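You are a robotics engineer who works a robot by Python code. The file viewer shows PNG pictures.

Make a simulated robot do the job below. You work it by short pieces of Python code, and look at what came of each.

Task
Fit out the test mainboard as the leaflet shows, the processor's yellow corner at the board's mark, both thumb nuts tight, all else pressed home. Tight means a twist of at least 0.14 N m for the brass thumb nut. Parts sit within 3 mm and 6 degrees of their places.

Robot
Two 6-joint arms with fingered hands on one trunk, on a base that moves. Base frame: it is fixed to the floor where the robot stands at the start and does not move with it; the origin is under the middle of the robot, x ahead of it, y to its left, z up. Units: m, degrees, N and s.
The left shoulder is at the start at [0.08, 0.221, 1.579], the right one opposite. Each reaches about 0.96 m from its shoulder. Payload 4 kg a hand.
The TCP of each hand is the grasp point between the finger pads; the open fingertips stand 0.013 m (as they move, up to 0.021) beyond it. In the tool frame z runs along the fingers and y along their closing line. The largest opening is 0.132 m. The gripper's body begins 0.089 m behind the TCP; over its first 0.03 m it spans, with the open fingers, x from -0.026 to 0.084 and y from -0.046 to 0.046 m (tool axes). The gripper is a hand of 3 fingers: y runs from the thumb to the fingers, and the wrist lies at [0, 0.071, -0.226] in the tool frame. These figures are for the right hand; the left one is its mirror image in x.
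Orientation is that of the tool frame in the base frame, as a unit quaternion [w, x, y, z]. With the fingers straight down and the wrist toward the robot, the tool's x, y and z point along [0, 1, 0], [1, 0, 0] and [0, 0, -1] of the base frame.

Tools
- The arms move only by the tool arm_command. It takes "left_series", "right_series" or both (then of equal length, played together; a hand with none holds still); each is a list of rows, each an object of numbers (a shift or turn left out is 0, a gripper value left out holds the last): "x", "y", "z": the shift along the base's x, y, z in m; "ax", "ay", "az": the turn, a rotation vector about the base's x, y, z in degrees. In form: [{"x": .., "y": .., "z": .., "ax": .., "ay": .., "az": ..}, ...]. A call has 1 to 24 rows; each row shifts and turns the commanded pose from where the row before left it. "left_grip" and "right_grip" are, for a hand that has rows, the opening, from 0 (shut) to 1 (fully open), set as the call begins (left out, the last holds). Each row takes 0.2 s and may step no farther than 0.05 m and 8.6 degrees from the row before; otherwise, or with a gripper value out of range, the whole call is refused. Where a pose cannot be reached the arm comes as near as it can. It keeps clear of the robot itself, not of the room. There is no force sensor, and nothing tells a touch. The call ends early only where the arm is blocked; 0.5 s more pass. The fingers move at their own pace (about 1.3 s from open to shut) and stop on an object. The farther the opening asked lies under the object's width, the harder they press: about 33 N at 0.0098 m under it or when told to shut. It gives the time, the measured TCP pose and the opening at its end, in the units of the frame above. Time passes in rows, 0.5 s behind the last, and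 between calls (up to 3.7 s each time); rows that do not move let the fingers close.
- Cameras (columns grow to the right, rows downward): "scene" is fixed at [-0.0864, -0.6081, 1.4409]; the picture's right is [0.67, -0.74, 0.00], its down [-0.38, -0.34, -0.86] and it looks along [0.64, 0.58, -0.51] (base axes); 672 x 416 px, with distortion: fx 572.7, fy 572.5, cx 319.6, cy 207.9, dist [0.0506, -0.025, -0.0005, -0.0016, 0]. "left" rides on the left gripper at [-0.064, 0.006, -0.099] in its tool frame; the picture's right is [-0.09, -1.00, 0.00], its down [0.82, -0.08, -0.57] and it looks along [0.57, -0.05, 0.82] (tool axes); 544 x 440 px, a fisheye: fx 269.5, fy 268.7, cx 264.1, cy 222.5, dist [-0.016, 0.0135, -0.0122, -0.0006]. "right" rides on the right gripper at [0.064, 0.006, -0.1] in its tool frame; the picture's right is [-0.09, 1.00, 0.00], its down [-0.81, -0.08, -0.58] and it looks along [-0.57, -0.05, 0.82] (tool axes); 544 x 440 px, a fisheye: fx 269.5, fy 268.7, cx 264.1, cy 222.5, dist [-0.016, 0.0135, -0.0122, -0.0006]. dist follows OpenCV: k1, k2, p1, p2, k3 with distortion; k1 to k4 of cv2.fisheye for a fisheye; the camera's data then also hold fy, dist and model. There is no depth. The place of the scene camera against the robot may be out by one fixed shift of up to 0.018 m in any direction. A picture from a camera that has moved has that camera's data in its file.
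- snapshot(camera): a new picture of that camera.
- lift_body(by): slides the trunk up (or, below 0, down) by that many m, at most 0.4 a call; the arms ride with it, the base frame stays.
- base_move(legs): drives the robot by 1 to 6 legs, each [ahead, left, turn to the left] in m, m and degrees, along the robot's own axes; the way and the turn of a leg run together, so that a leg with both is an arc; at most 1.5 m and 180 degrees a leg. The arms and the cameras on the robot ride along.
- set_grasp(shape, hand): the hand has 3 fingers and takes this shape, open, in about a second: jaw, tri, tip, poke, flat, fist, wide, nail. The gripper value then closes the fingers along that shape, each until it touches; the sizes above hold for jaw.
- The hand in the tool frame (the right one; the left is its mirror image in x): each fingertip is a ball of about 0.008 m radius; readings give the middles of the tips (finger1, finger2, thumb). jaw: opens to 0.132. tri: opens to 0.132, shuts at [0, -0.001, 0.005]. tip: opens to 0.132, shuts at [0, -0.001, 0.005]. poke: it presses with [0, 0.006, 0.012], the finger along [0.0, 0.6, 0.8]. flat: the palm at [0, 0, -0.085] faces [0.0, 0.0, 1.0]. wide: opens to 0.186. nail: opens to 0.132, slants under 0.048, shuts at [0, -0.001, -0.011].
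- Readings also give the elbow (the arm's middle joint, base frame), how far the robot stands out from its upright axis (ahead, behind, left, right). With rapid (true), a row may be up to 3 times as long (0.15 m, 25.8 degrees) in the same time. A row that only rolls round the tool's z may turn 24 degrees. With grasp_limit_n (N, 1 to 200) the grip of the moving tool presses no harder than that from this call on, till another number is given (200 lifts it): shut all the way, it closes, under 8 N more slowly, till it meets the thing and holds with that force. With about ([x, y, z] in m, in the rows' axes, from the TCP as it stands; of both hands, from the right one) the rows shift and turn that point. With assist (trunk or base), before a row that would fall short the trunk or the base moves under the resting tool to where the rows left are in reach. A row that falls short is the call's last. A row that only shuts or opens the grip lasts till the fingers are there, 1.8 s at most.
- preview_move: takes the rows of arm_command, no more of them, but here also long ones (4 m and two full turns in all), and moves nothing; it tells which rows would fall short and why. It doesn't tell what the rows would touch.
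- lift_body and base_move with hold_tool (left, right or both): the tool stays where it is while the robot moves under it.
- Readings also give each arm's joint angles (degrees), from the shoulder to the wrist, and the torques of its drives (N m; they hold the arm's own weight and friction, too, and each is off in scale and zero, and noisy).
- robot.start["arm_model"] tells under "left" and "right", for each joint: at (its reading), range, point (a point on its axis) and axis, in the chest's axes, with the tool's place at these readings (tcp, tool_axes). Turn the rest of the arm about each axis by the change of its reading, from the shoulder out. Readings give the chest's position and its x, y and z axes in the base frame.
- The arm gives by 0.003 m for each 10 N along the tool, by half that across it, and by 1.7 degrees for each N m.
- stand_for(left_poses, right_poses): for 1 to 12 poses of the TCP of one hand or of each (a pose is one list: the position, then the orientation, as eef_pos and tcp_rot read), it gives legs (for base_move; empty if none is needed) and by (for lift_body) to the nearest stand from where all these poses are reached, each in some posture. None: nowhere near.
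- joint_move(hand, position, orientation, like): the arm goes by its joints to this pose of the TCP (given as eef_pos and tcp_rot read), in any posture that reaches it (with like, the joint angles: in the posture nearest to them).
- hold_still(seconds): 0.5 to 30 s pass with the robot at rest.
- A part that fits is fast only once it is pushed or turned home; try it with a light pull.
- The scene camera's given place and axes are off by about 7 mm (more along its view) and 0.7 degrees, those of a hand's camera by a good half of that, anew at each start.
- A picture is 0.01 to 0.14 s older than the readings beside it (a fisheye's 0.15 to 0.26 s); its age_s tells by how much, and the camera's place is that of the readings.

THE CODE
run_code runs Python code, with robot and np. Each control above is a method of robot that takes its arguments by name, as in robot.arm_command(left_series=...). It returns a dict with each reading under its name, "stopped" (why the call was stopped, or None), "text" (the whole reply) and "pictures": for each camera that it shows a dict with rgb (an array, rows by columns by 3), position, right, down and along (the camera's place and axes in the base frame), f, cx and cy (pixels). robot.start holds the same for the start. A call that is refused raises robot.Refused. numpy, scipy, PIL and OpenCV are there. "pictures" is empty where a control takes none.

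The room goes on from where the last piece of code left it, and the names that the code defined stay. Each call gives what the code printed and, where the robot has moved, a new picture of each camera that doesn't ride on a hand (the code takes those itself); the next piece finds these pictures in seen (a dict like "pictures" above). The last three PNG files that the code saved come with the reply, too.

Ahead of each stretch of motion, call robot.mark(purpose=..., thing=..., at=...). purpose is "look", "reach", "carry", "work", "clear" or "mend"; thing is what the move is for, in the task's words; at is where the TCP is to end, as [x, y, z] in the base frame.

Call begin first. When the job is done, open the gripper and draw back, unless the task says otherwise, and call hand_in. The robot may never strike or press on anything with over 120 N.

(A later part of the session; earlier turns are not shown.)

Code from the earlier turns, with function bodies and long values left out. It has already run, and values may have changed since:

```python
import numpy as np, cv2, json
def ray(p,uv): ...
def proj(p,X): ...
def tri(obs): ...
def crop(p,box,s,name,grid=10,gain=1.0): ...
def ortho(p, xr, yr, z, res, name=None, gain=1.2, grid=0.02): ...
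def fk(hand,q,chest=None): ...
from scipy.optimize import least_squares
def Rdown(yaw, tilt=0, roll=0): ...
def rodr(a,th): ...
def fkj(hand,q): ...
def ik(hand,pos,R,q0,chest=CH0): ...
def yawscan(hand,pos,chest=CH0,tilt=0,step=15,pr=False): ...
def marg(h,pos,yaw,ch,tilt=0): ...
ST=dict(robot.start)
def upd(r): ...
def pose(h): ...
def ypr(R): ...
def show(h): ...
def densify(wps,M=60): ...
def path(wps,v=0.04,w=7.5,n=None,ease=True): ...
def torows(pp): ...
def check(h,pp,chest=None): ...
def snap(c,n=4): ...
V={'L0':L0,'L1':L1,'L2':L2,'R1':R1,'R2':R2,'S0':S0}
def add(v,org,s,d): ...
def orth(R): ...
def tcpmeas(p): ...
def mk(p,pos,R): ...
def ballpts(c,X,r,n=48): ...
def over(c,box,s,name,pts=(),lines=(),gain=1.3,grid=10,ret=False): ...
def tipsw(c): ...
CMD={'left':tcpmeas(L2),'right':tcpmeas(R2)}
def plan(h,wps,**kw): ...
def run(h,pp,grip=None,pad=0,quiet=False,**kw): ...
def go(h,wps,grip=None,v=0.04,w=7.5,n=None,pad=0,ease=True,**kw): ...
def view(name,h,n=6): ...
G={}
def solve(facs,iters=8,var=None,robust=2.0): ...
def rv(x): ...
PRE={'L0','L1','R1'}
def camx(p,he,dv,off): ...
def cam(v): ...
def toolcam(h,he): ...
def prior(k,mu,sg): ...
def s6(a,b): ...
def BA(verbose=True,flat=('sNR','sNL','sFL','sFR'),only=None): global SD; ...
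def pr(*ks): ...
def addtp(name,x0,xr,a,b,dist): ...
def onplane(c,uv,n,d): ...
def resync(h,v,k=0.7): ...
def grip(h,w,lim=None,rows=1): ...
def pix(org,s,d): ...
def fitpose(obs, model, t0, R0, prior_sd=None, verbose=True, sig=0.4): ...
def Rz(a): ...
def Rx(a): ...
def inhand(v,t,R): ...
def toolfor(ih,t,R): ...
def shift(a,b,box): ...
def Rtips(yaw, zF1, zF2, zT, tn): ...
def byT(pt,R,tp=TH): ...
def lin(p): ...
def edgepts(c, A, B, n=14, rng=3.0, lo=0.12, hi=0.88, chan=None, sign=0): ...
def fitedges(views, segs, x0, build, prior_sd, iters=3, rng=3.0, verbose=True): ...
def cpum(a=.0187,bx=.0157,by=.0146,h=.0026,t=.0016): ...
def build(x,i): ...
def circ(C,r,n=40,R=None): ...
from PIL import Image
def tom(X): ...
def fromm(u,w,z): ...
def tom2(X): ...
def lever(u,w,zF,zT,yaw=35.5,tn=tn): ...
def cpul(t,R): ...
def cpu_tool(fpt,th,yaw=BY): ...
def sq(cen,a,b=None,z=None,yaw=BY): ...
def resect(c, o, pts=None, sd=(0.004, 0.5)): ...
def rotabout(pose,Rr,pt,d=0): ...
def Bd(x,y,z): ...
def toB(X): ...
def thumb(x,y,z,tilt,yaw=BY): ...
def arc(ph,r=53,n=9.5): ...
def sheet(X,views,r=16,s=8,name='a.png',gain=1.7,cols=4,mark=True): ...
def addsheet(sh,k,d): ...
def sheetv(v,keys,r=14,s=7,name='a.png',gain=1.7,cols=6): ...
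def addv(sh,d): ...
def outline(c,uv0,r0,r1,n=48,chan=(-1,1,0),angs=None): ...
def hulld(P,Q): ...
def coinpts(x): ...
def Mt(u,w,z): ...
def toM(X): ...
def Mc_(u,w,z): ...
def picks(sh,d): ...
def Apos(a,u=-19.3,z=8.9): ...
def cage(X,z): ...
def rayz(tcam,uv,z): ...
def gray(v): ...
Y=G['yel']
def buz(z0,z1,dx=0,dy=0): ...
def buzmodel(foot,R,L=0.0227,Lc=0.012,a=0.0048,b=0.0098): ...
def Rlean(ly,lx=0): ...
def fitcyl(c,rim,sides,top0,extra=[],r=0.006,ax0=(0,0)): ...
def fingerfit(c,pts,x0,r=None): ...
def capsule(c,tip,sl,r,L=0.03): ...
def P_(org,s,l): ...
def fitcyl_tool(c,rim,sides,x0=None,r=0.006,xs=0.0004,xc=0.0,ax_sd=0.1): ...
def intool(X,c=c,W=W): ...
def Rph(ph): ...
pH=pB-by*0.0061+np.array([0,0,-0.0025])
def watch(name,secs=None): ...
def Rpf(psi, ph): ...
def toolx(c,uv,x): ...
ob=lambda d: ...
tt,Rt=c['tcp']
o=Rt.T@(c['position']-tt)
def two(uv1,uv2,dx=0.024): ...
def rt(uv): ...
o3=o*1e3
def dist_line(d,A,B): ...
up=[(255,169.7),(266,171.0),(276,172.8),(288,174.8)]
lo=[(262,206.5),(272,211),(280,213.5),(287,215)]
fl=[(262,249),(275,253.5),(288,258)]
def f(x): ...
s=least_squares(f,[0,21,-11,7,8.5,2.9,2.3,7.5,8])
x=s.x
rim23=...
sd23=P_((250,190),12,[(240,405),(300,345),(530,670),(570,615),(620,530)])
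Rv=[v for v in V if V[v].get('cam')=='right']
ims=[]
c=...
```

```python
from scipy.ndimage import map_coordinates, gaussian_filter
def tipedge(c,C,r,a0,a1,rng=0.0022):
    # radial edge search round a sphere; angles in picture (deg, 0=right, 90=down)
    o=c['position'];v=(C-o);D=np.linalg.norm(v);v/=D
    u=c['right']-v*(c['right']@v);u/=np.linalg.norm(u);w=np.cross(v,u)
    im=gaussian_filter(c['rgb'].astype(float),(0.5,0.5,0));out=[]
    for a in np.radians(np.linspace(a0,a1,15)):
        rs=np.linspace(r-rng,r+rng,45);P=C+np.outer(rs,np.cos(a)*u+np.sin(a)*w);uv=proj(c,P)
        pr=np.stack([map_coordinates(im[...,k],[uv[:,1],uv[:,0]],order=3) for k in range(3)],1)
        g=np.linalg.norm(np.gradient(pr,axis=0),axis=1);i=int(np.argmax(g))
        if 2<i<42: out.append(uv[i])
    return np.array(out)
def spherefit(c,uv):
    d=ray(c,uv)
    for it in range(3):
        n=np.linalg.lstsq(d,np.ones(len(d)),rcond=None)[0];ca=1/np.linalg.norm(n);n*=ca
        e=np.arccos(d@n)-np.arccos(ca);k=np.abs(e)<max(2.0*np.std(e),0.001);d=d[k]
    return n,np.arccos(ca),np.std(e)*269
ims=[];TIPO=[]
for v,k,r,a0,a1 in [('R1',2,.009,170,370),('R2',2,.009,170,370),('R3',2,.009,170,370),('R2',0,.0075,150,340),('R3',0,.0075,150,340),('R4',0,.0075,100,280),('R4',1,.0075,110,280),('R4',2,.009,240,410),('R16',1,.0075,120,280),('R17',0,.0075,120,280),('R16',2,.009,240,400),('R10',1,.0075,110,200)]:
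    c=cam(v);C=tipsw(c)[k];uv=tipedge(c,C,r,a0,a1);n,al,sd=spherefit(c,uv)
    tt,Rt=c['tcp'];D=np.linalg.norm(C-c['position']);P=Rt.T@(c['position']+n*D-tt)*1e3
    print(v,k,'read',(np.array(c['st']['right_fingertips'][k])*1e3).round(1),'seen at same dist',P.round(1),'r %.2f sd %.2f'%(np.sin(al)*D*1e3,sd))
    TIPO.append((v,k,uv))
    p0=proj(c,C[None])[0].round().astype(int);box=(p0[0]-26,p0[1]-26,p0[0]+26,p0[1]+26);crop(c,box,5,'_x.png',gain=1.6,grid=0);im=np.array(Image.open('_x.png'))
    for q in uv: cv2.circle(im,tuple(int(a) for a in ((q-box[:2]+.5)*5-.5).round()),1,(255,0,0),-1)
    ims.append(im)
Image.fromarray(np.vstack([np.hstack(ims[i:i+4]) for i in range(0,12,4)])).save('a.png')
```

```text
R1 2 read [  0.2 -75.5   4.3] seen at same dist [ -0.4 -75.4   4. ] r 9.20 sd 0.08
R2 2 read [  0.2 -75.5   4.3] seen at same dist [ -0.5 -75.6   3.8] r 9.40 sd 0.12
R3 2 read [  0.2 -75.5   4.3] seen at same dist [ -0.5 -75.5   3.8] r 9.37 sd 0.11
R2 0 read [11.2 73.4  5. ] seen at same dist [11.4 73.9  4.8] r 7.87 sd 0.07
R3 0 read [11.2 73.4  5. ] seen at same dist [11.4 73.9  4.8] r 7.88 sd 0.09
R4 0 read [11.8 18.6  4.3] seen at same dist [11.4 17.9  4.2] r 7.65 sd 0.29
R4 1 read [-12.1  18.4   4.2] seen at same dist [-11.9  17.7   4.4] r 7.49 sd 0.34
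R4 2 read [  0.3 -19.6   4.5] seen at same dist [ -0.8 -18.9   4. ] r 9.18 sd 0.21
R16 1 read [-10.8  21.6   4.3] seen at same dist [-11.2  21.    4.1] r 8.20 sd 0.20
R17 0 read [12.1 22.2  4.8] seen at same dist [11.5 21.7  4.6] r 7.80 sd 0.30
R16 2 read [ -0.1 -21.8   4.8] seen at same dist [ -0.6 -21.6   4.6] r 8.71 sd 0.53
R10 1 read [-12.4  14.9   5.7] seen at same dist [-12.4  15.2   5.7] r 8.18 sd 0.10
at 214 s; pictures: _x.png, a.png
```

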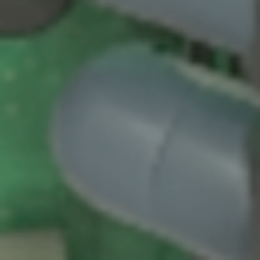

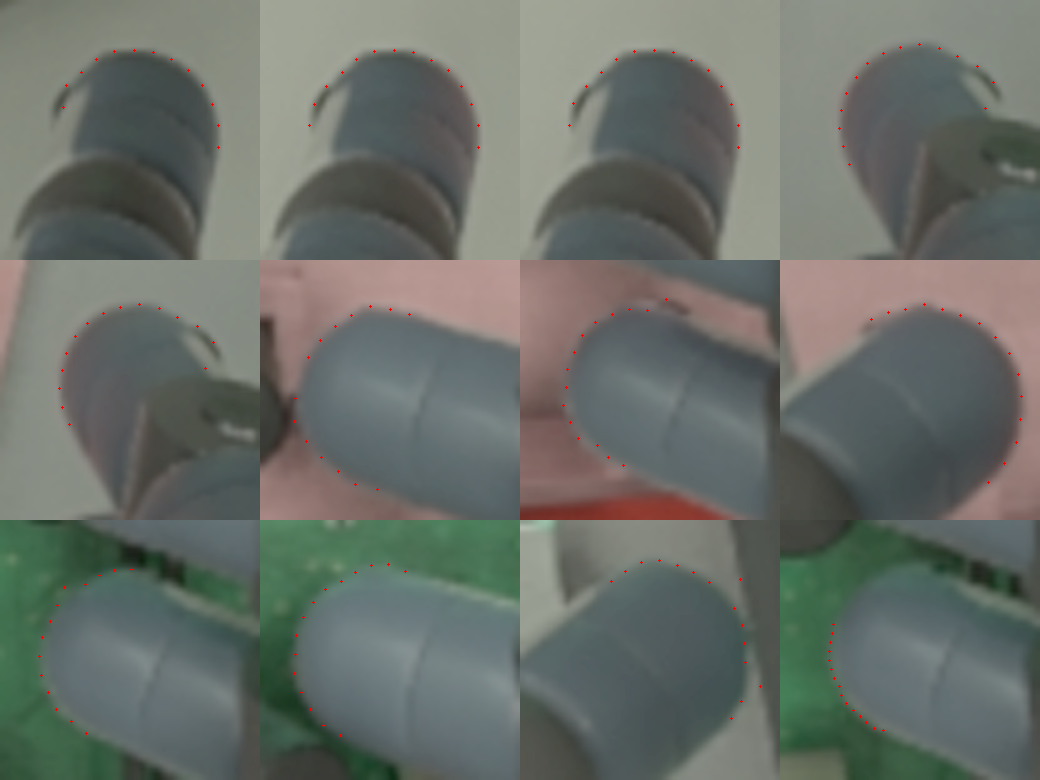

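```python
c=cam('R23')
t23,a23=fitcyl_tool(c,rim23,sd23,r=0.0062,xc=-0.0004)
foot_t=t23-0.0227*a23
q0=np.array(ST['right_joint angles']);ch=np.array(ST['chest position'])
for ph in (22,26,30):
    Rr=Rph(ph);p=Y+[0,0,0.002]-Rr@foot_t
    out=[]
    for d in ([0,0,0],[0,0,.03],[-.05,0,.03],[0,.05,.03],[-.1,0,.03],[0,.1,.03],[0,0.1,0]):
        q,m=ik('right',p,Rr,q0,ch+d);out.append((d,round(m,1),int(q[3])))
    print(ph,p,out)
# the preview's own view
pp=plan('right',[(Y+[0,0,0.004]-Rph(25)@foot_t,Rph(25))])
print(robot.preview_move(right_series=torows(pp))['text'])
```

```text
top [ -0.4   8.2 -19.3] shoulder [-0.4 14.3 -9. ] foot [-0.4 19.8  0.2] lean y -30.8 x -0.1 r 6.24 rms 0.46
22 [ 0.45596607 -0.076802    0.83423286] [([0, 0, 0], np.float64(-4.4), 61), ([0, 0, 0.03], np.float64(1.4), 51), ([-0.05, 0, 0.03], np.float64(6.6), 40), ([0, 0.05, 0.03], np.float64(2.6), 59), ([-0.1, 0, 0.03], np.float64(15.0), 17), ([0, 0.1, 0.03], np.float64(5.9), 65), ([0, 0.1, 0], np.float64(1.6), 74)]
26 [ 0.4560117  -0.07622987  0.83548847] [([0, 0, 0], np.float64(-6.0), 56), ([0, 0, 0.03], np.float64(0.4), 43), ([-0.05, 0, 0.03], np.float64(7.1), 30), ([0, 0.05, 0.03], np.float64(0.8), 54), ([-0.1, 0, 0.03], -999, 8), ([0, 0.1, 0.03], np.float64(3.4), 61), ([0, 0.1, 0], np.float64(-1.0), 70)]
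30 [ 0.45606419 -0.07557182  0.83670098] [([0, 0, 0], np.float64(-7.2), 49), ([0, 0, 0.03], np.float64(0.6), 34), ([-0.05, 0, 0.03], -999, -3), ([0, 0.05, 0.03], np.float64(-0.6), 47), ([-0.1, 0, 0.03], -999, 8), ([0, 0.1, 0.03], np.float64(1.4), 55), ([0, 0.1, 0], np.float64(-3.3), 65)]
right hand would fall short: row 2, 3 (row 2: joint 5 at its end (1 is at the shoulder); short by 0.002 m and 5.0 degrees; the last pose is in reach with the trunk moved by -0.75 m; with assist the robot looks for a place from which the rows are in reach)
right fingertips at the last pose, as now bent (base frame): [[0.446, -0.074, 0.834], [0.469, -0.076, 0.833], [0.457, -0.079, 0.838]]
at 214 s; pictures: scene
```

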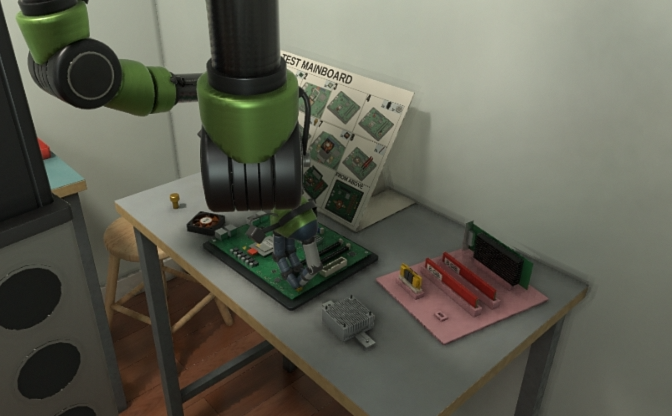

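```python
print(G['odo'],PRE if len(PRE)<20 else len(PRE))
robot.mark(purpose='mend',thing='buzzer',at=(pH+[-0.03,0,0.03]).tolist())
ch0=np.array(ST['chest position']); b0=np.array(ST['robot x, y, heading']); e0={h:np.array(ST[h+'_eef_pos']) for h in CMD}
upd(robot.lift_body(by=0.03)); print(ST['time'],ST['stopped'],ST['chest position'],ST['trunk travel left (down, up)'])
upd(robot.base_move(legs=[[-0.03,0,0]])); print(ST['time'],ST['stopped'],ST['chest position'],ST['robot x, y, heading'])
for h in CMD: show(h); print(np.array(ST[h+'_eef_pos'])-e0[h])
view('R24','right'); c=cam('R24')
print(shift(V['R23'],V['R24'],(268,228,290,252)),shift(V['R23'],V['R24'],(250,178,330,205)))
crop(c,(180,140,380,320),5,'b.png',gain=1.8)
sh=sheetv('R24',['hsL','cA','cB','cC','cD','cF','r1f','r2f','studR','studL','yel','coin'],name='c.png')
```

```text
[-2.01351350e-04  4.48234346e-04  1.55349443e-05  8.55681978e-07 -2.40177905e-07  1.06834296e-04] {'L1', 'R1', 'L0'}
214.9 None [0.1532, -0.0003, 1.5831] [-0.836, 0.004]
216.6 None [0.1261, 0.0007, 1.5818] [0.1239, -0.0003, -0.5]
left t=216.6 [0.5872 0.2889 0.8918] (np.float64(-91.84), array([-0.0052,  0.0501, -0.9987])) w 0.0345 q [-2.0, 1.8, 0.0, 78.6, -43.2, -83.4, -83.3] tau [1.14, 9.32, 0.66, 6.33, -0.65, -0.19, -0.23] stopped None
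[-0.0268 -0.0002  0.0304]
right t=216.6 [ 0.4286 -0.0687  0.8697] (np.float64(85.41), array([-0.0116, -0.1393, -0.9902])) w 0.0023 q [-47.6, -2.4, 0.0, 77.7, -29.9, -113.4, -40.4] tau [-1.81, 4.78, -2.04, 7.69, -0.2, -0.77, 0.41] stopped None
[-0.0294  0.      0.0301]
(array([-1.36, -0.28], dtype=float32), 0.966) (array([-1.51, -0.07], dtype=float32), 0.987)
at 217 s; pictures: scene, b.png, c.png
```

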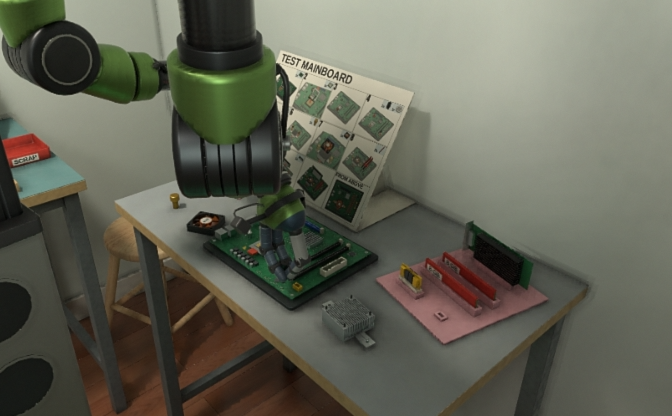

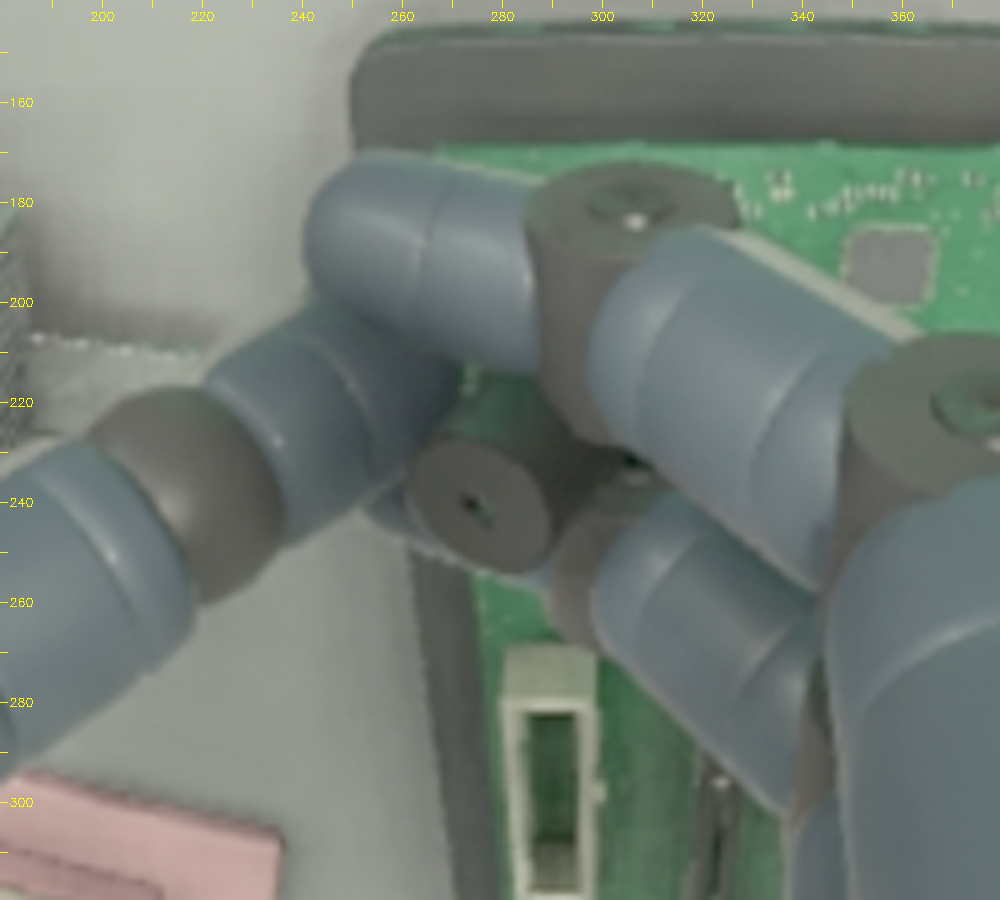

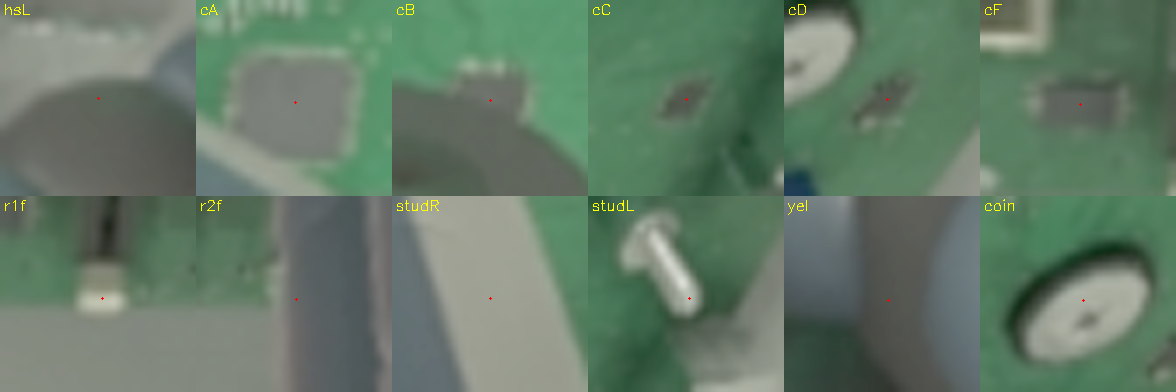

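```python
d=np.array([-0.0294,0,0.0301])
CMD['right']=(CMD['right'][0]+d,CMD['right'][1]); CMD['left']=(CMD['left'][0]+np.array([-0.0288,0,0.0302]),CMD['left'][1])
o=picks(sh,{'cA':(293,105),'cC':(685,100),'cD':(883,100),'cF':(1078,105),'r1f':(102,301),'studL':(687,300)})
W,Rw=resect(c,o)
q0=np.array(ST['right_joint angles']);ch=np.array(ST['chest position'])
SR=np.array([0.5033,0.0184,0.8403])
for psi in (85.44,100,110,120):
    Rr=Rpf(psi,21); u=np.array([np.cos(np.radians(psi)),np.sin(np.radians(psi)),0])
    p=SR-0.012*u-[0,0,0.001]-Rr@np.array([0,0.0197,-0.0086])
    print(psi,p,[ (round(ik('right',p+dd,Rr,q0,ch)[1],1),ik('right',p+dd,Rr,q0,ch)[0].round()[[3,5]]) for dd in (np.array([0,0,0.02]),0*u,0.022*u+[0,0,0.007],0.022*u+[0,0,0.025])])
```

```text
t [ 0.4288 -0.0687  0.8696] ypr [-0.04 -0.04 -0.08] sd [0.4  0.35 0.87] [0.16 0.23 0.11] rms px 0.13
world seen shifted by mm [ 0.17 -0.07  0.14] {'cA': [0.0, 0.0], 'cC': [-0.2, 0.0], 'cD': [0.3, -0.0], 'cF': [0.1, 0.1], 'r1f': [-0.2, -0.2], 'studL': [0.0, -0.0]}
85.44 [ 0.50063876 -0.01496754  0.83833106] [(np.float64(5.9), array([  31., -109.])), (-999, array([  28., -107.])), (-999, array([   9., -100.])), (np.float64(8.9), array([  20., -106.]))]
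100 [ 0.50911261 -0.01456496  0.83833106] [(np.float64(9.2), array([  41., -106.])), (np.float64(14.9), array([  28., -100.])), (np.float64(14.9), array([  23., -100.])), (np.float64(8.6), array([  37., -106.]))]
110 [ 0.51474861 -0.0130548   0.83833106] [(np.float64(13.1), array([  47., -102.])), (np.float64(17.2), array([ 37., -98.])), (np.float64(15.5), array([ 35., -99.])), (np.float64(11.6), array([  45., -103.]))]
120 [ 0.52003675 -0.0105889   0.83833106] [(np.float64(18.2), array([ 52., -97.])), (np.float64(21.4), array([ 44., -94.])), (np.float64(18.9), array([ 44., -96.])), (np.float64(16.0), array([ 51., -99.]))]
at 217 s; pictures: none, as the robot has not moved
```

```python
PS=108.;uS=np.array([np.cos(np.radians(PS)),np.sin(np.radians(PS)),0]);RS=Rpf(PS,21)
pS=SR-0.012*uS-[0,0,0.001]-RS@np.array([0,0.0197,-0.0086])-np.array([0.0012,0,0])
hov=pS+[0,0,0.023]
robot.mark(purpose='mend',thing='buzzer',at=hov.tolist())
go('right',[(hov,RS)],n=7)
grip('right',0.0064,rows=3)
view('R25','right'); c=cam('R25')
crop(c,(265,185,340,260),12,'a.png',gain=2.4)
crop(c,(200,120,400,320),5,'b.png',gain=1.8)
sh=sheetv('R25',['hsL','cA','cB','cC','cD','cE','cF','r1f','r2f','r1n','r2n','studR','studL','yel','coin','pp'],name='c.png')
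```

```text
right t219.5 at [ 0.5128 -0.0145  0.8593] err mm [ 0.4 -1.1 -2. ] deg [-0.01  0.04 -0.1 ] w 0.0023 q [-52.6, 17.4, 0.0, 45.2, -47.5, -102.6, -48.5] tau [-0.55, 9.17, -2.17, 6.82, -0.73, -0.79, 0.26] stopped None
right t220.3 w 0.0057 tips [[0.0123, 0.0043, 0.0004], [-0.0113, 0.0042, 0.0016], [0.0002, -0.0008, -0.0005]] at [0.5128, -0.0144, 0.8594] stopped None
at 220 s; pictures: scene, a.png, b.png, c.png
```

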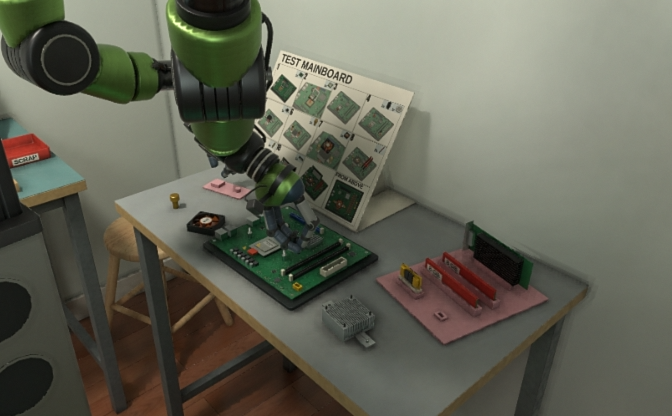

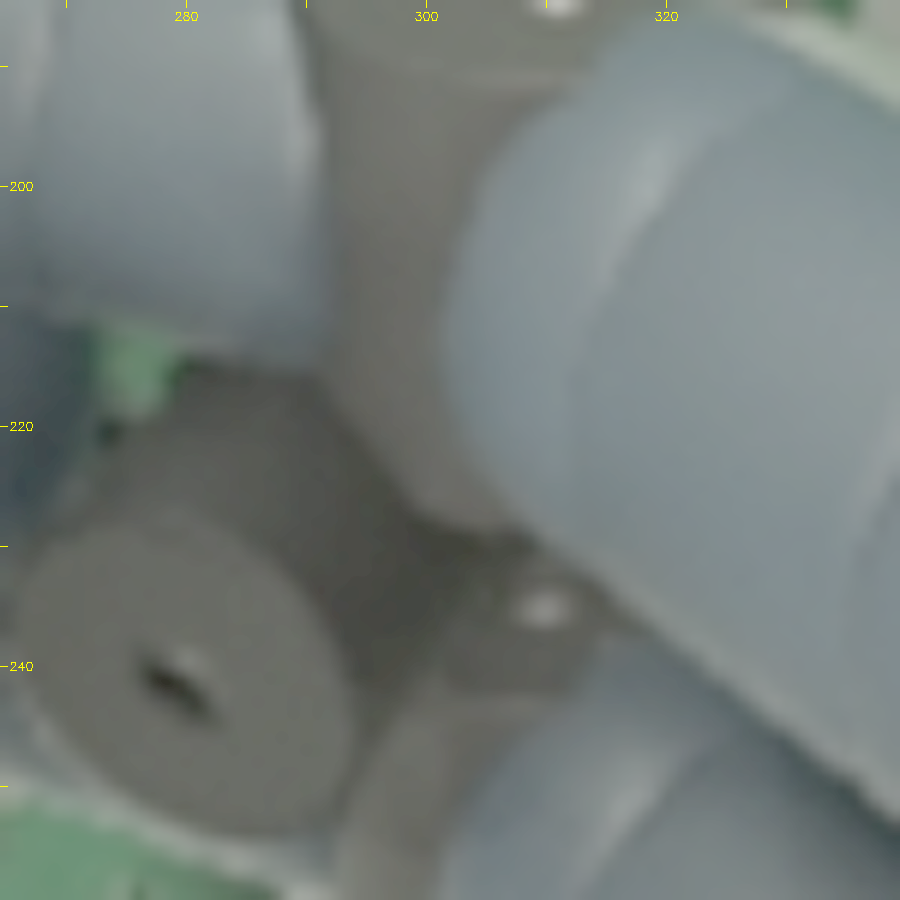

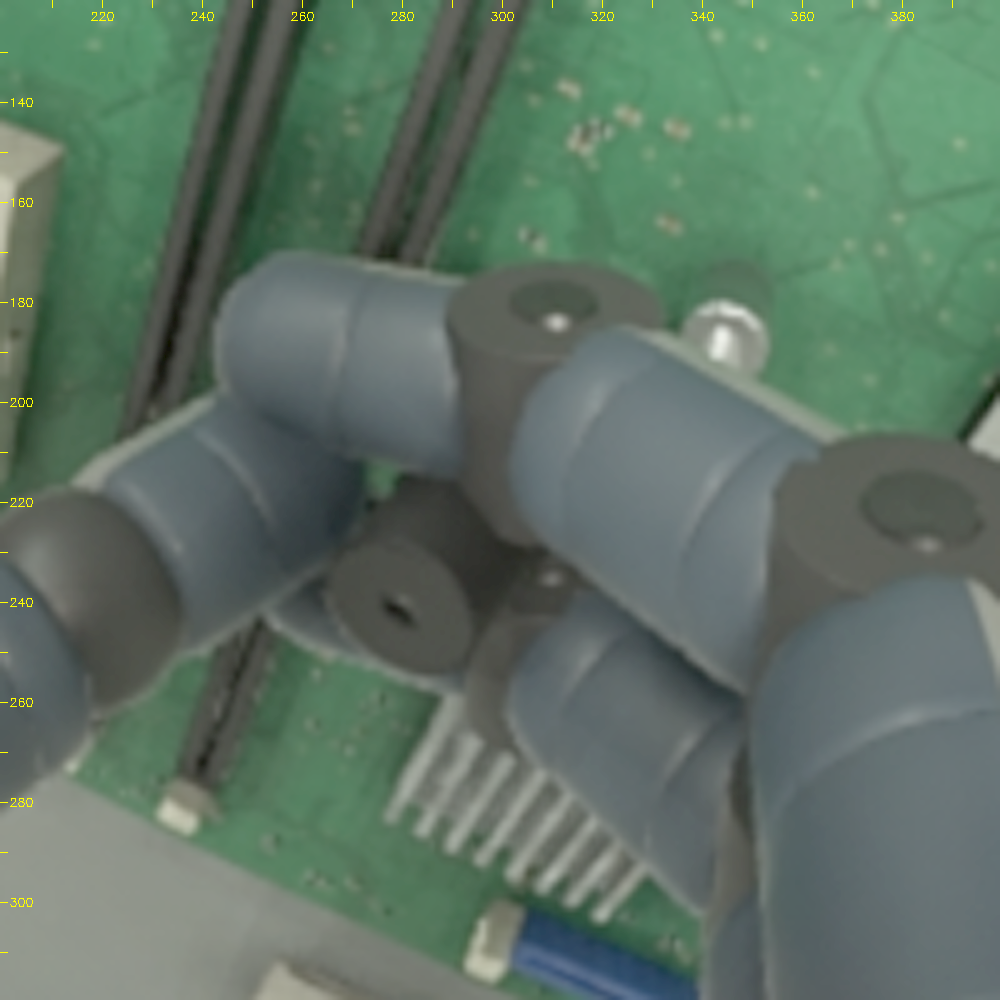

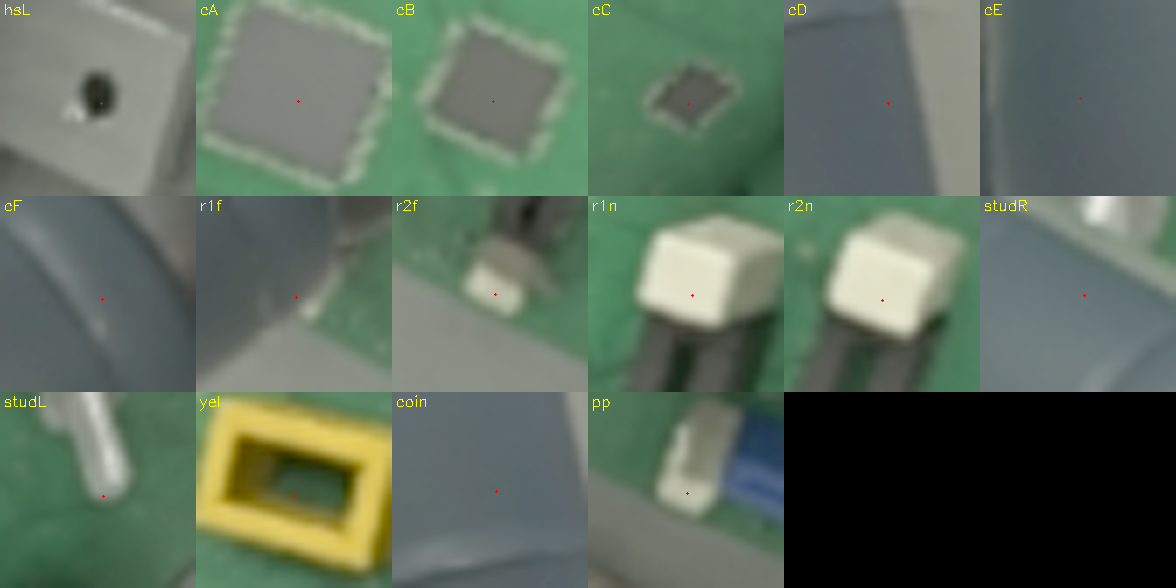

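```python
sh25=sh
grip('right',0.018,rows=3)
view('R26','right'); c=cam('R26')
crop(c,(200,120,400,320),5,'b.png',gain=1.8)
```

```text
right t222.1 w 0.0187 tips [[0.0117, 0.0163, 0.0048], [-0.0119, 0.0169, 0.0048], [0.0001, -0.0174, 0.0029]] at [0.5128, -0.0144, 0.8594] stopped None
at 222 s; pictures: scene, b.png
```

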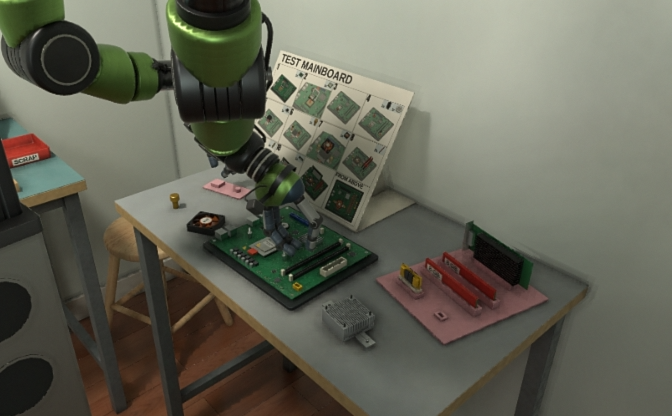

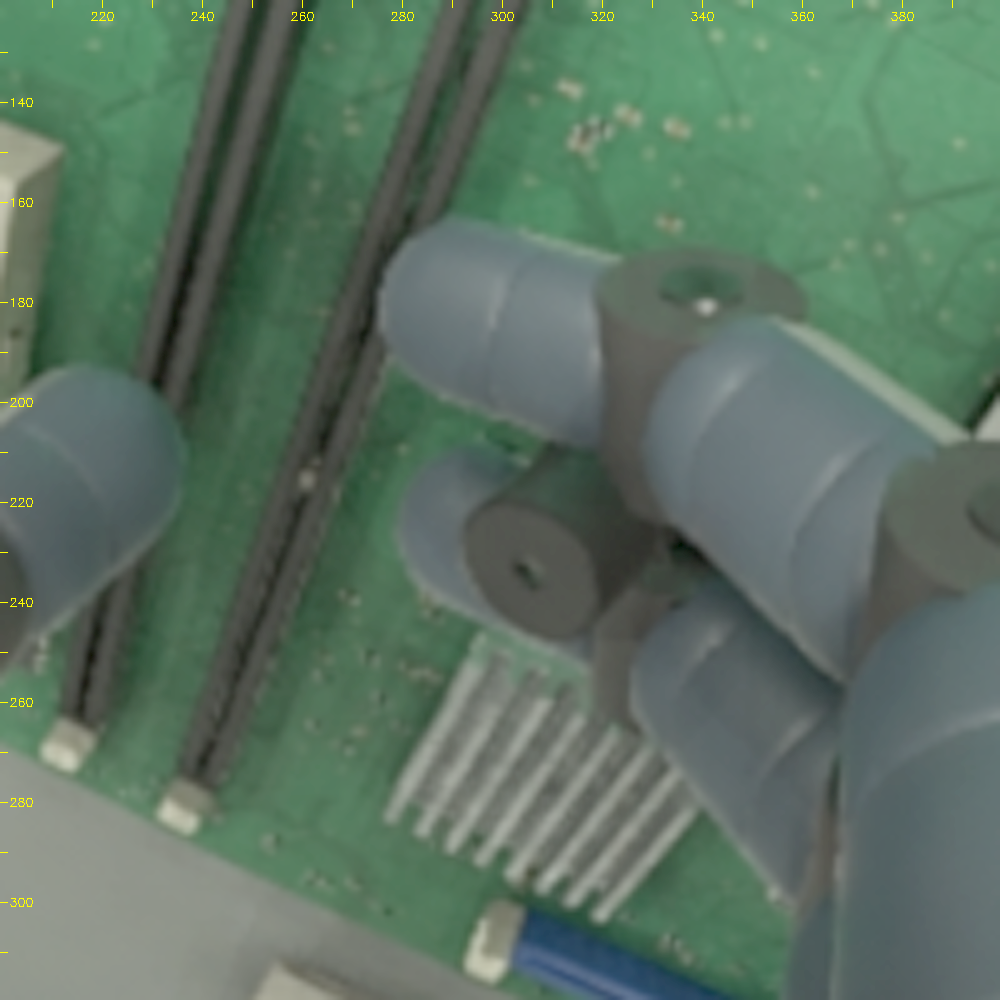

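```python
crop(c,(280,195,350,260),13,'a.png',gain=2.4)
c25=cam('R25')
o=picks(sh25,{'hsL':(98,94),'cA':(296,91),'cB':(494,92),'cC':(691,96),'r2f':(494,290),'r1n':(688,278),'r2n':(882,286),'yel':(295,485),'pp':(685,491),'studL':(107,480)})
o['collar']=(344.0,187.7); G['collar']=np.array([0.50306,0.01823,0.8290])
W,Rw=resect(c25,o)
tt,Rt=c25['tcp']
print('stud tip in tool',Rt.T@(W(SR)-tt)*1e3,'collar',Rt.T@(W(G['collar'])-tt)*1e3,'tcp-cmd',(tt-CMD['right'][0])*1e3)
crop(c25,(325,165,365,205),18,'b.png',gain=1.6)
```

```text
t [ 0.5124 -0.0148  0.8594] ypr [ 0.01 -0.23 -0.23] sd [0.14 0.14 0.2 ] [0.12 0.16 0.07] rms px 0.26
world seen shifted by mm [-0.96 -0.11 -0.07] {'hsL': [0.0, 0.3], 'cA': [0.2, -0.3], 'cB': [-0.1, -0.6], 'cC': [-0.1, -0.2], 'r2f': [-0.2, 0.1], 'r1n': [0.5, 0.6], 'r2n': [0.0, 0.1], 'yel': [-0.2, -0.1], 'pp': [0.3, -0.1], 'studL': [-0.0, 0.5], 'collar': [-0.5, -0.1]}
stud tip in tool [ 0.24837719 39.28223838  5.72437004] collar [ 0.48298305 43.19799546 16.32570517] tcp-cmd [ 0.87039428 -1.21284806 -1.84914553]
at 222 s; pictures: a.png, b.png
```

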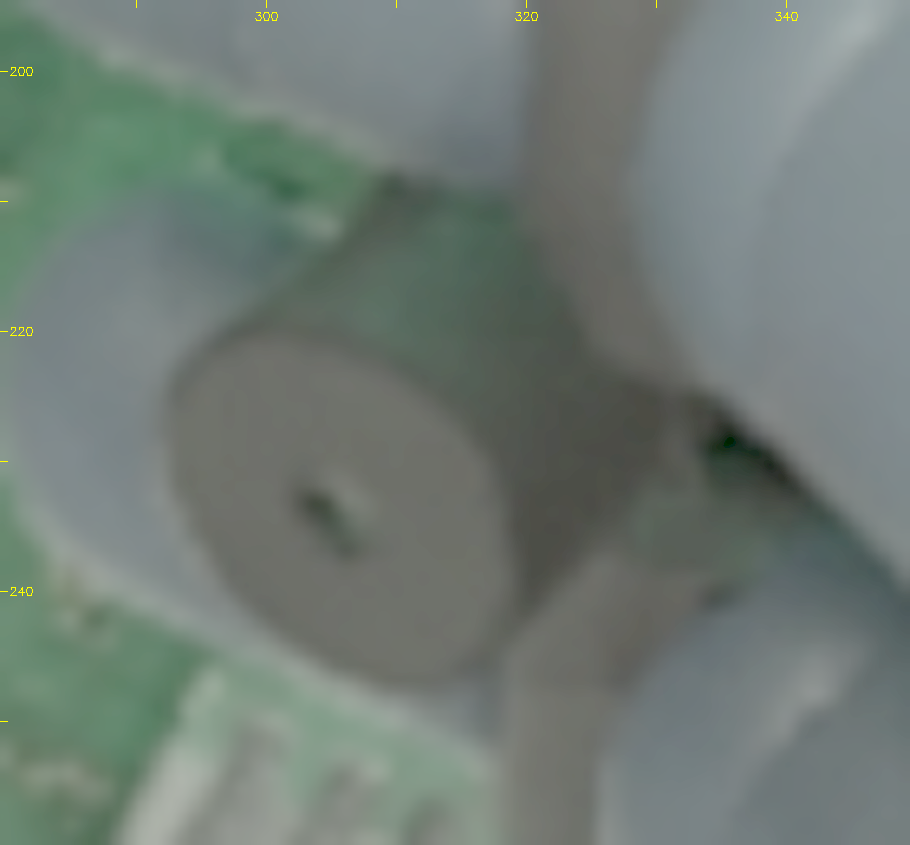

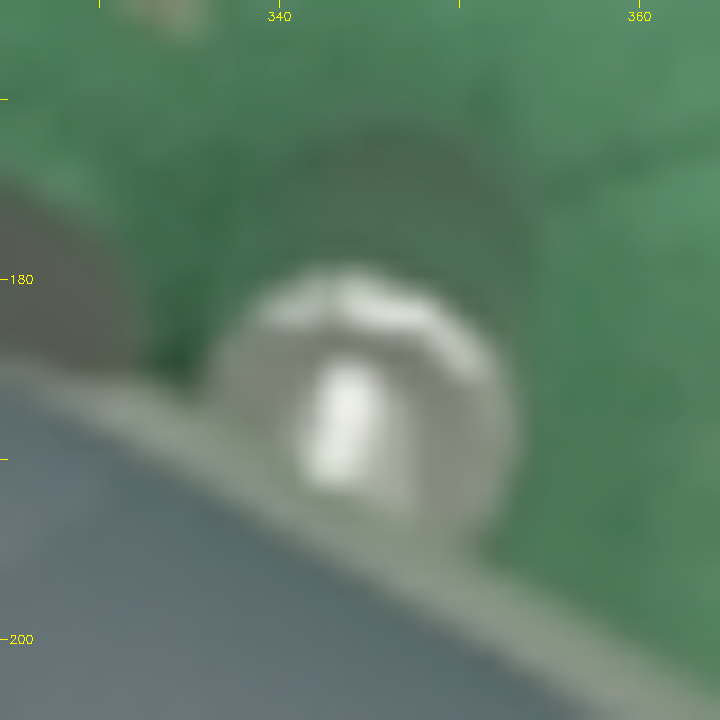

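```python
rim26=P_((280,195),13,[(165,430),(185,375),(230,338),(290,332),(360,352),(430,392),(485,450),(513,530),(520,600),(500,650),(460,680),(410,688),(340,670),(270,625),(210,555),(175,490)])
sd26=P_((280,195),13,[(270,295),(320,250),(360,200),(540,612),(580,570),(620,520)])
t26,a26=fitcyl_tool(c,rim26,sd26,r=0.0062,xc=-0.0004)
K26=toolx(c,(340,178.7),0.0194);print(K26)
def side(ph,items,name='a.png',sc=12,org=(350,450)):
    im=np.full((800,1000,3),255,np.uint8)
    def P(y,z): # tool y,z -> picture
        cs,sn=np.cos(np.radians(ph)),np.sin(np.radians(ph)); return (int(org[0]+sc*(y*cs-z*sn)),int(org[1]+sc*(y*sn+z*cs)))
    for it in items:
        if it[0]=='c': cv2.circle(im,P(*it[1]),int(sc*it[2]),it[3],1,cv2.LINE_AA)
        else: cv2.polylines(im,[np.array([P(*q) for q in it[1]],np.int32)],False,it[2],1,cv2.LINE_AA)
    Image.fromarray(im).save(name)
def buz2d(t,a,Lc=10.5,L=22.7):
    t=t[1:]*1e3;a=a[1:]/np.linalg.norm(a[1:]);e=np.array([-a[1],a[0]])
    return [t+6.1*e,t+6.1*e-Lc*a,t+4.9*e-Lc*a,t+4.9*e-L*a,t-4.9*e-L*a,t-4.9*e-Lc*a,t-6.1*e-Lc*a,t-6.1*e,t+6.1*e]
def w2d(ph,X): # tool y,z -> horizontal, up
    cs,sn=np.cos(np.radians(ph)),np.sin(np.radians(ph));X=np.atleast_2d(X);return np.c_[X[:,0]*cs-X[:,1]*sn,-(X[:,0]*sn+X[:,1]*cs)].round(1)
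print('buzzer',w2d(21,buz2d(t26,a26)))
print('F',w2d(21,[16.0,5.2]),'K',w2d(21,K26[1:]),'stud',w2d(21,[39.3,5.7]),'collar',w2d(21,[43.2,16.3]),'thumb',w2d(21,[-17,3.5]))
```

```text
top [  7.5  18.3 -26.8] shoulder [  0.   20.3 -17.6] foot [-6.7 22.1 -9.5] lean y -12.4 x 39.3 r 4.64 rms 3.40
[ 19.4         33.42434645 -10.96059298]
buzzer [[32.7 17.6]
 [31.1  7.2]
 [29.9  7.4]
 [28.1 -4.7]
 [18.4 -3.2]
 [20.2  8.8]
 [19.   9. ]
 [20.6 19.4]
 [32.7 17.6]]
F [[ 13.1 -10.6]] K [[35.1 -1.7]] stud [[ 34.6 -19.4]] collar [[ 34.5 -30.7]] thumb [[-17.1   2.8]]
at 222 s; pictures: none, as the robot has not moved
```

```python
t26,a26=fitcyl_tool(c,rim26,sd26,r=0.0062,xc=-0.0004,x0=np.r_[0,0.019,-0.016,0,-0.75,0.0062])
print('buzzer',w2d(21,buz2d(t26,a26)).tolist())
print('F',w2d(21,[16.0,5.2]),'K',w2d(21,K26[1:]),'stud',w2d(21,[39.3,5.7]),'collar',w2d(21,[43.2,16.3]),'thumb',w2d(21,[-17,3.5]))
```

```text
top [ -0.6  19.6 -16.5] shoulder [-0.4 27.3 -7.3] foot [-0.2 34.1  0.9] lean y -39.9 x -1.1 r 6.29 rms 0.44
buzzer [[30.0, 10.3], [33.4, 0.4], [32.2, 0.0], [36.2, -11.5], [26.9, -14.7], [23.0, -3.2], [21.8, -3.5], [18.4, 6.4], [30.0, 10.3]]
F [[ 13.1 -10.6]] K [[35.1 -1.7]] stud [[ 34.6 -19.4]] collar [[ 34.5 -30.7]] thumb [[-17.1   2.8]]
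at 222 s; pictures: none, as the robot has not moved
```

```python
def headu(psi): return np.array([np.cos(np.radians(psi)),np.sin(np.radians(psi)),0])
true_minus_cmd=(c25['tcp'][0]-CMD['right'][0])-(W(SR)-SR); print(true_minus_cmd)
def studpose(psi,u,up,ph=21,x=-0.0004,err=true_minus_cmd):
    R=Rpf(psi,ph); return (SR-u*headu(psi)-np.array([0,0,up])-x*R[:,0]-err,R)
wps=[studpose(108+47*f,0.0346+0.0026*f,-0.0194+0.0014*f) for f in (0.33,0.66,1.0)]
robot.mark(purpose='mend',thing='buzzer',at=wps[-1][0].tolist())
go('right',wps,grip=0.007,n=8,pad=2)
print(ST['right_fingertips'])
view('R27','right'); c=cam('R27')
crop(c,(268,195,338,260),13,'a.png',gain=2.4)
crop(c,(200,120,400,320),5,'b.png',gain=1.8)
sh=sheetv('R27',['hsL','cA','cB','cC','cD','cE','cF','r1f','r2f','r1n','r2n','collar','studL','yel','coin','pp','sNR'],name='c.png')
```

```text
[ 0.0017618  -0.00102386 -0.00160753]
right t224.8 at [0.5374 0.002  0.8589] err mm [ 2.3 -1.3 -1. ] deg [ 0.05 -0.12 -0.06] w 0.0079 q [-55.0, 0.9, 0.0, 67.1, -65.8, -71.1, -74.5] tau [-1.05, 6.5, -2.04, 7.89, -0.85, -0.42, 0.39] stopped None
[[0.0114, 0.0123, 0.0046], [-0.0122, 0.0117, 0.0047], [-0.0001, -0.0113, 0.0042]]
at 225 s; pictures: scene, a.png, b.png, c.png
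```

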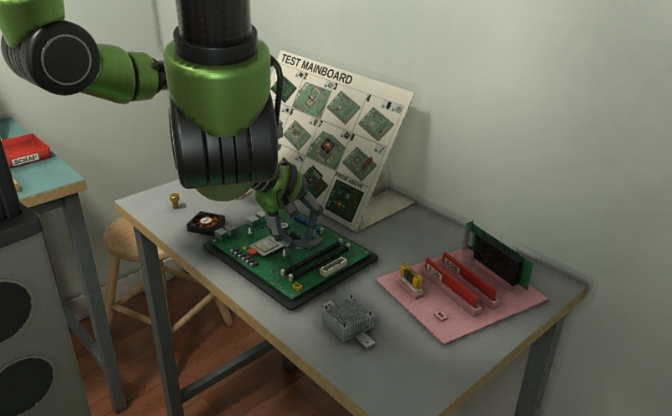

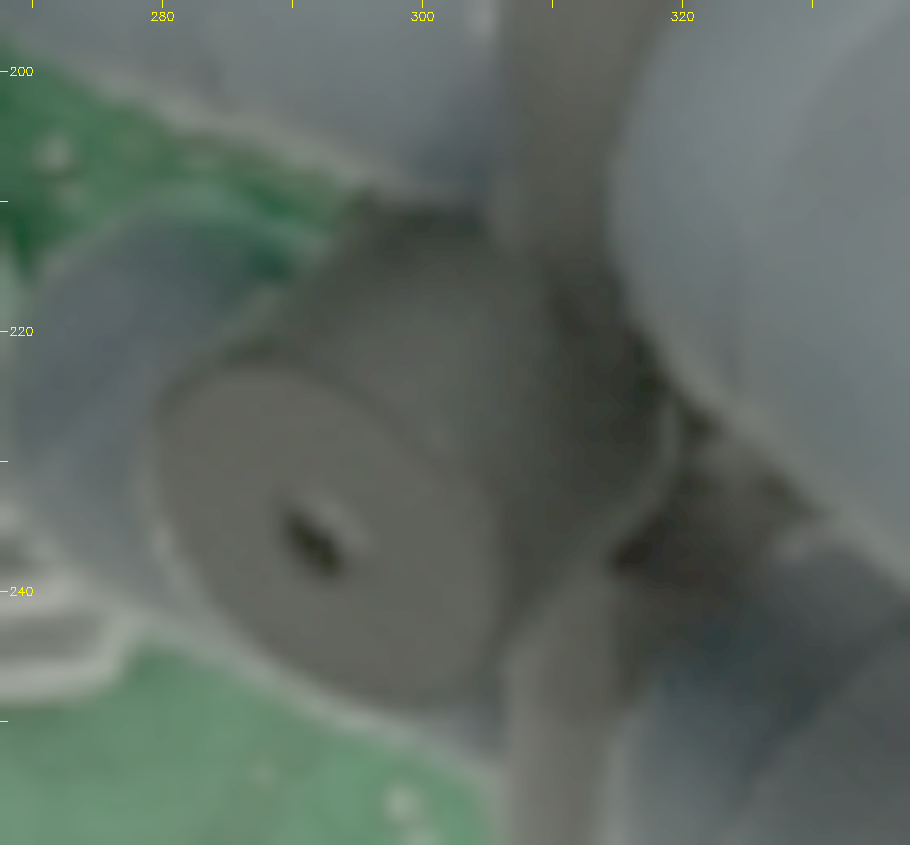

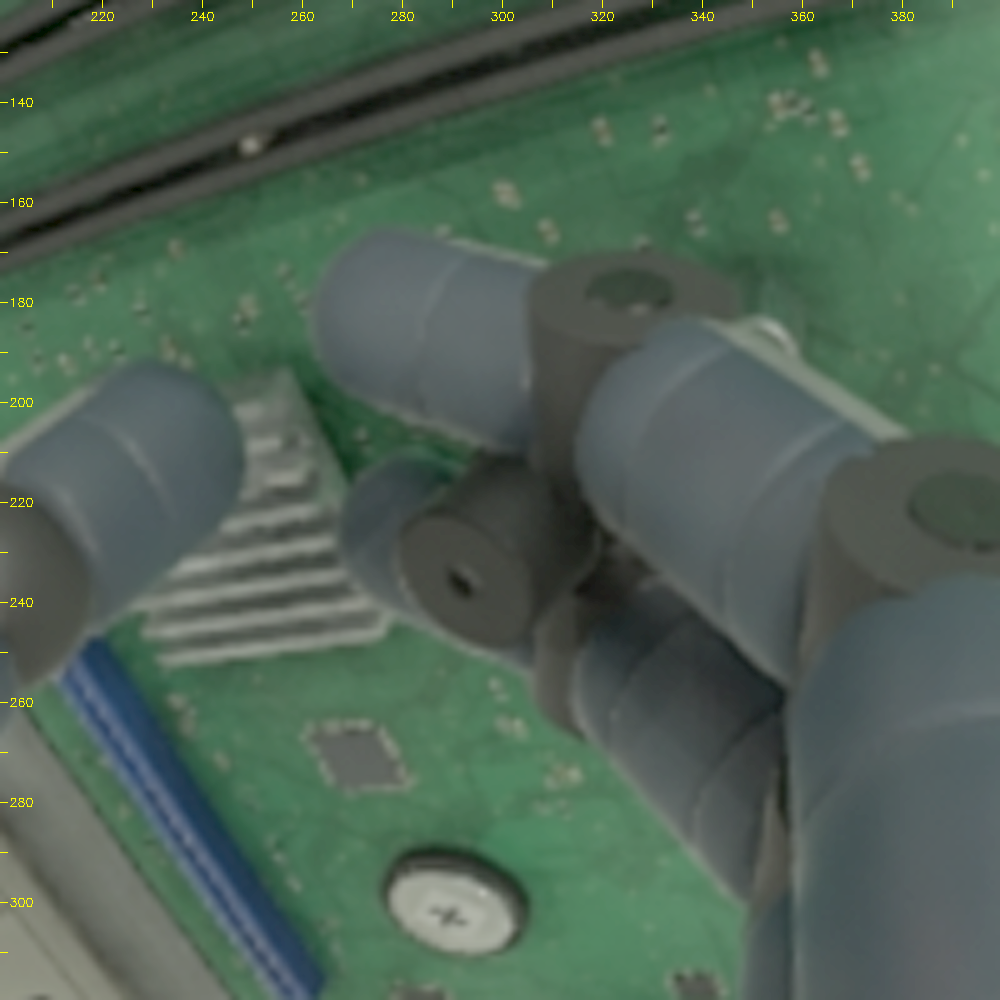

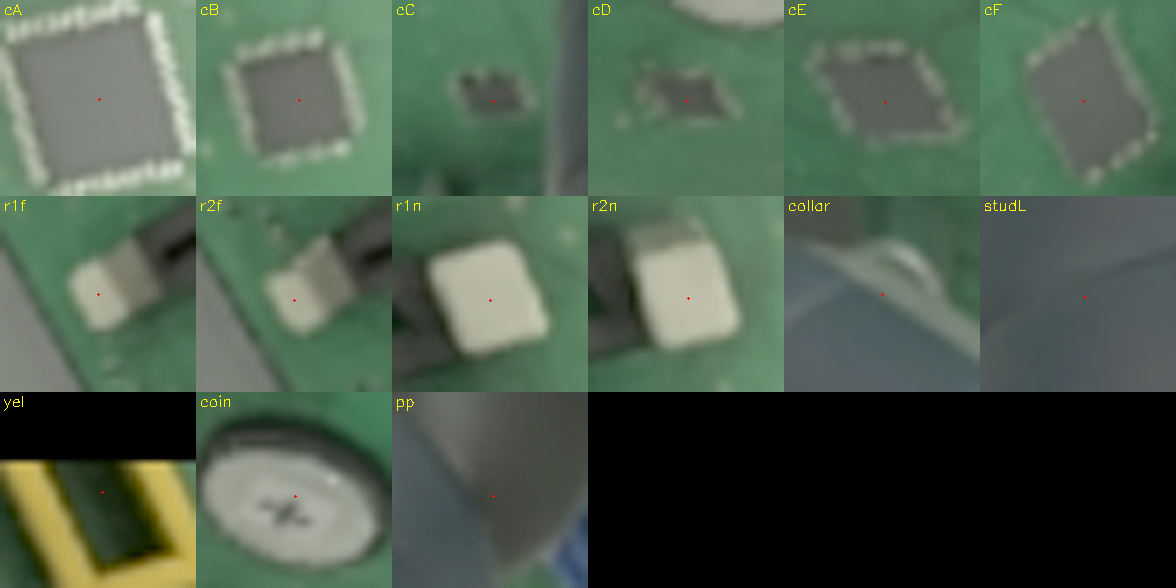

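```python
o=picks(sh,{'cA':(98,102),'cB':(295,99),'cC':(494,95),'cD':(688,97),'cE':(886,95),'cF':(1090,100),'r1f':(97,296),'r2f':(294,301),'r1n':(489,297),'r2n':(688,296)})
W,Rw=resect(c,o); tt,Rt=c['tcp']
st_t=Rt.T@(W(SR)-tt)*1e3; co_t=Rt.T@(W(G['collar'])-tt)*1e3
err27=(tt-CMD['right'][0])-(W(SR)-SR)
print('stud',st_t,'collar',co_t,'err',err27)
rim27=P_((268,195),13,[(155,440),(172,400),(210,372),(260,365),(320,380),(390,420),(450,470),(492,545),(502,620),(485,675),(440,705),(380,703),(310,675),(240,625),(185,550),(160,490)])
sd27=P_((268,195),13,[(250,322),(300,270),(340,225),(530,615),(580,565),(635,520)])
t27,a27=fitcyl_tool(c,rim27,sd27,r=0.0062,xc=-0.0004,x0=np.r_[0,0.015,-0.016,0,-0.75,0.0062])
def circ3(C,a,r):
    u=np.cross(a,[1,0,0]);u/=np.linalg.norm(u);w=np.cross(a,u);t=np.linspace(0,2*np.pi,50);return C+r*(np.outer(np.cos(t),u)+np.outer(np.sin(t),w))
ls=[tt+(Rt@circ3(t27-L*a27,a27,0.0062).T).T for L in (0,0.009,0.0105,0.012)]
over(c,(268,195,338,260),13,'a.png',lines=ls,gain=2.4)
print('buzzer',w2d(21,buz2d(t27,a27)).tolist())
print('F',w2d(21,[11.3,5.3]),'stud',w2d(21,st_t[1:]),'collar',w2d(21,co_t[1:]))
```

```text
t [0.5375 0.0019 0.8587] ypr [-0.   -0.05 -0.23] sd [0.2  0.15 0.32] [0.13 0.25 0.07] rms px 0.30
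world seen shifted by mm [ 0.02  0.13 -0.34] {'cA': [-0.1, -0.5], 'cB': [0.4, -0.1], 'cC': [-0.0, 0.0], 'cD': [0.0, -0.1], 'cE': [0.0, 0.5], 'cF': [-1.0, 0.2], 'r1f': [0.2, -0.3], 'r2f': [0.2, -0.3], 'r1n': [0.0, 0.5], 'r2n': [-0.2, 0.1]}
stud [-0.71576271 42.32364423  4.26580113] collar [-0.41422932 46.49593846 14.7671124 ] err [ 0.00232275 -0.00162452 -0.00041462]
top [ -1.1  14.5 -16.4] shoulder [-0.4 22.  -7.1] foot [ 0.3 28.7  1.3] lean y -38.8 x -4.4 r 6.25 rms 0.45
buzzer [[25.2, 12.0], [28.4, 2.0], [27.2, 1.6], [31.0, -10.0], [21.7, -13.0], [17.9, -1.4], [16.8, -1.8], [13.6, 8.2], [25.2, 12.0]]
F [[ 8.7 -9. ]] stud [[ 38.  -19.1]] collar [[ 38.1 -30.4]]
at 225 s; pictures: a.png
```

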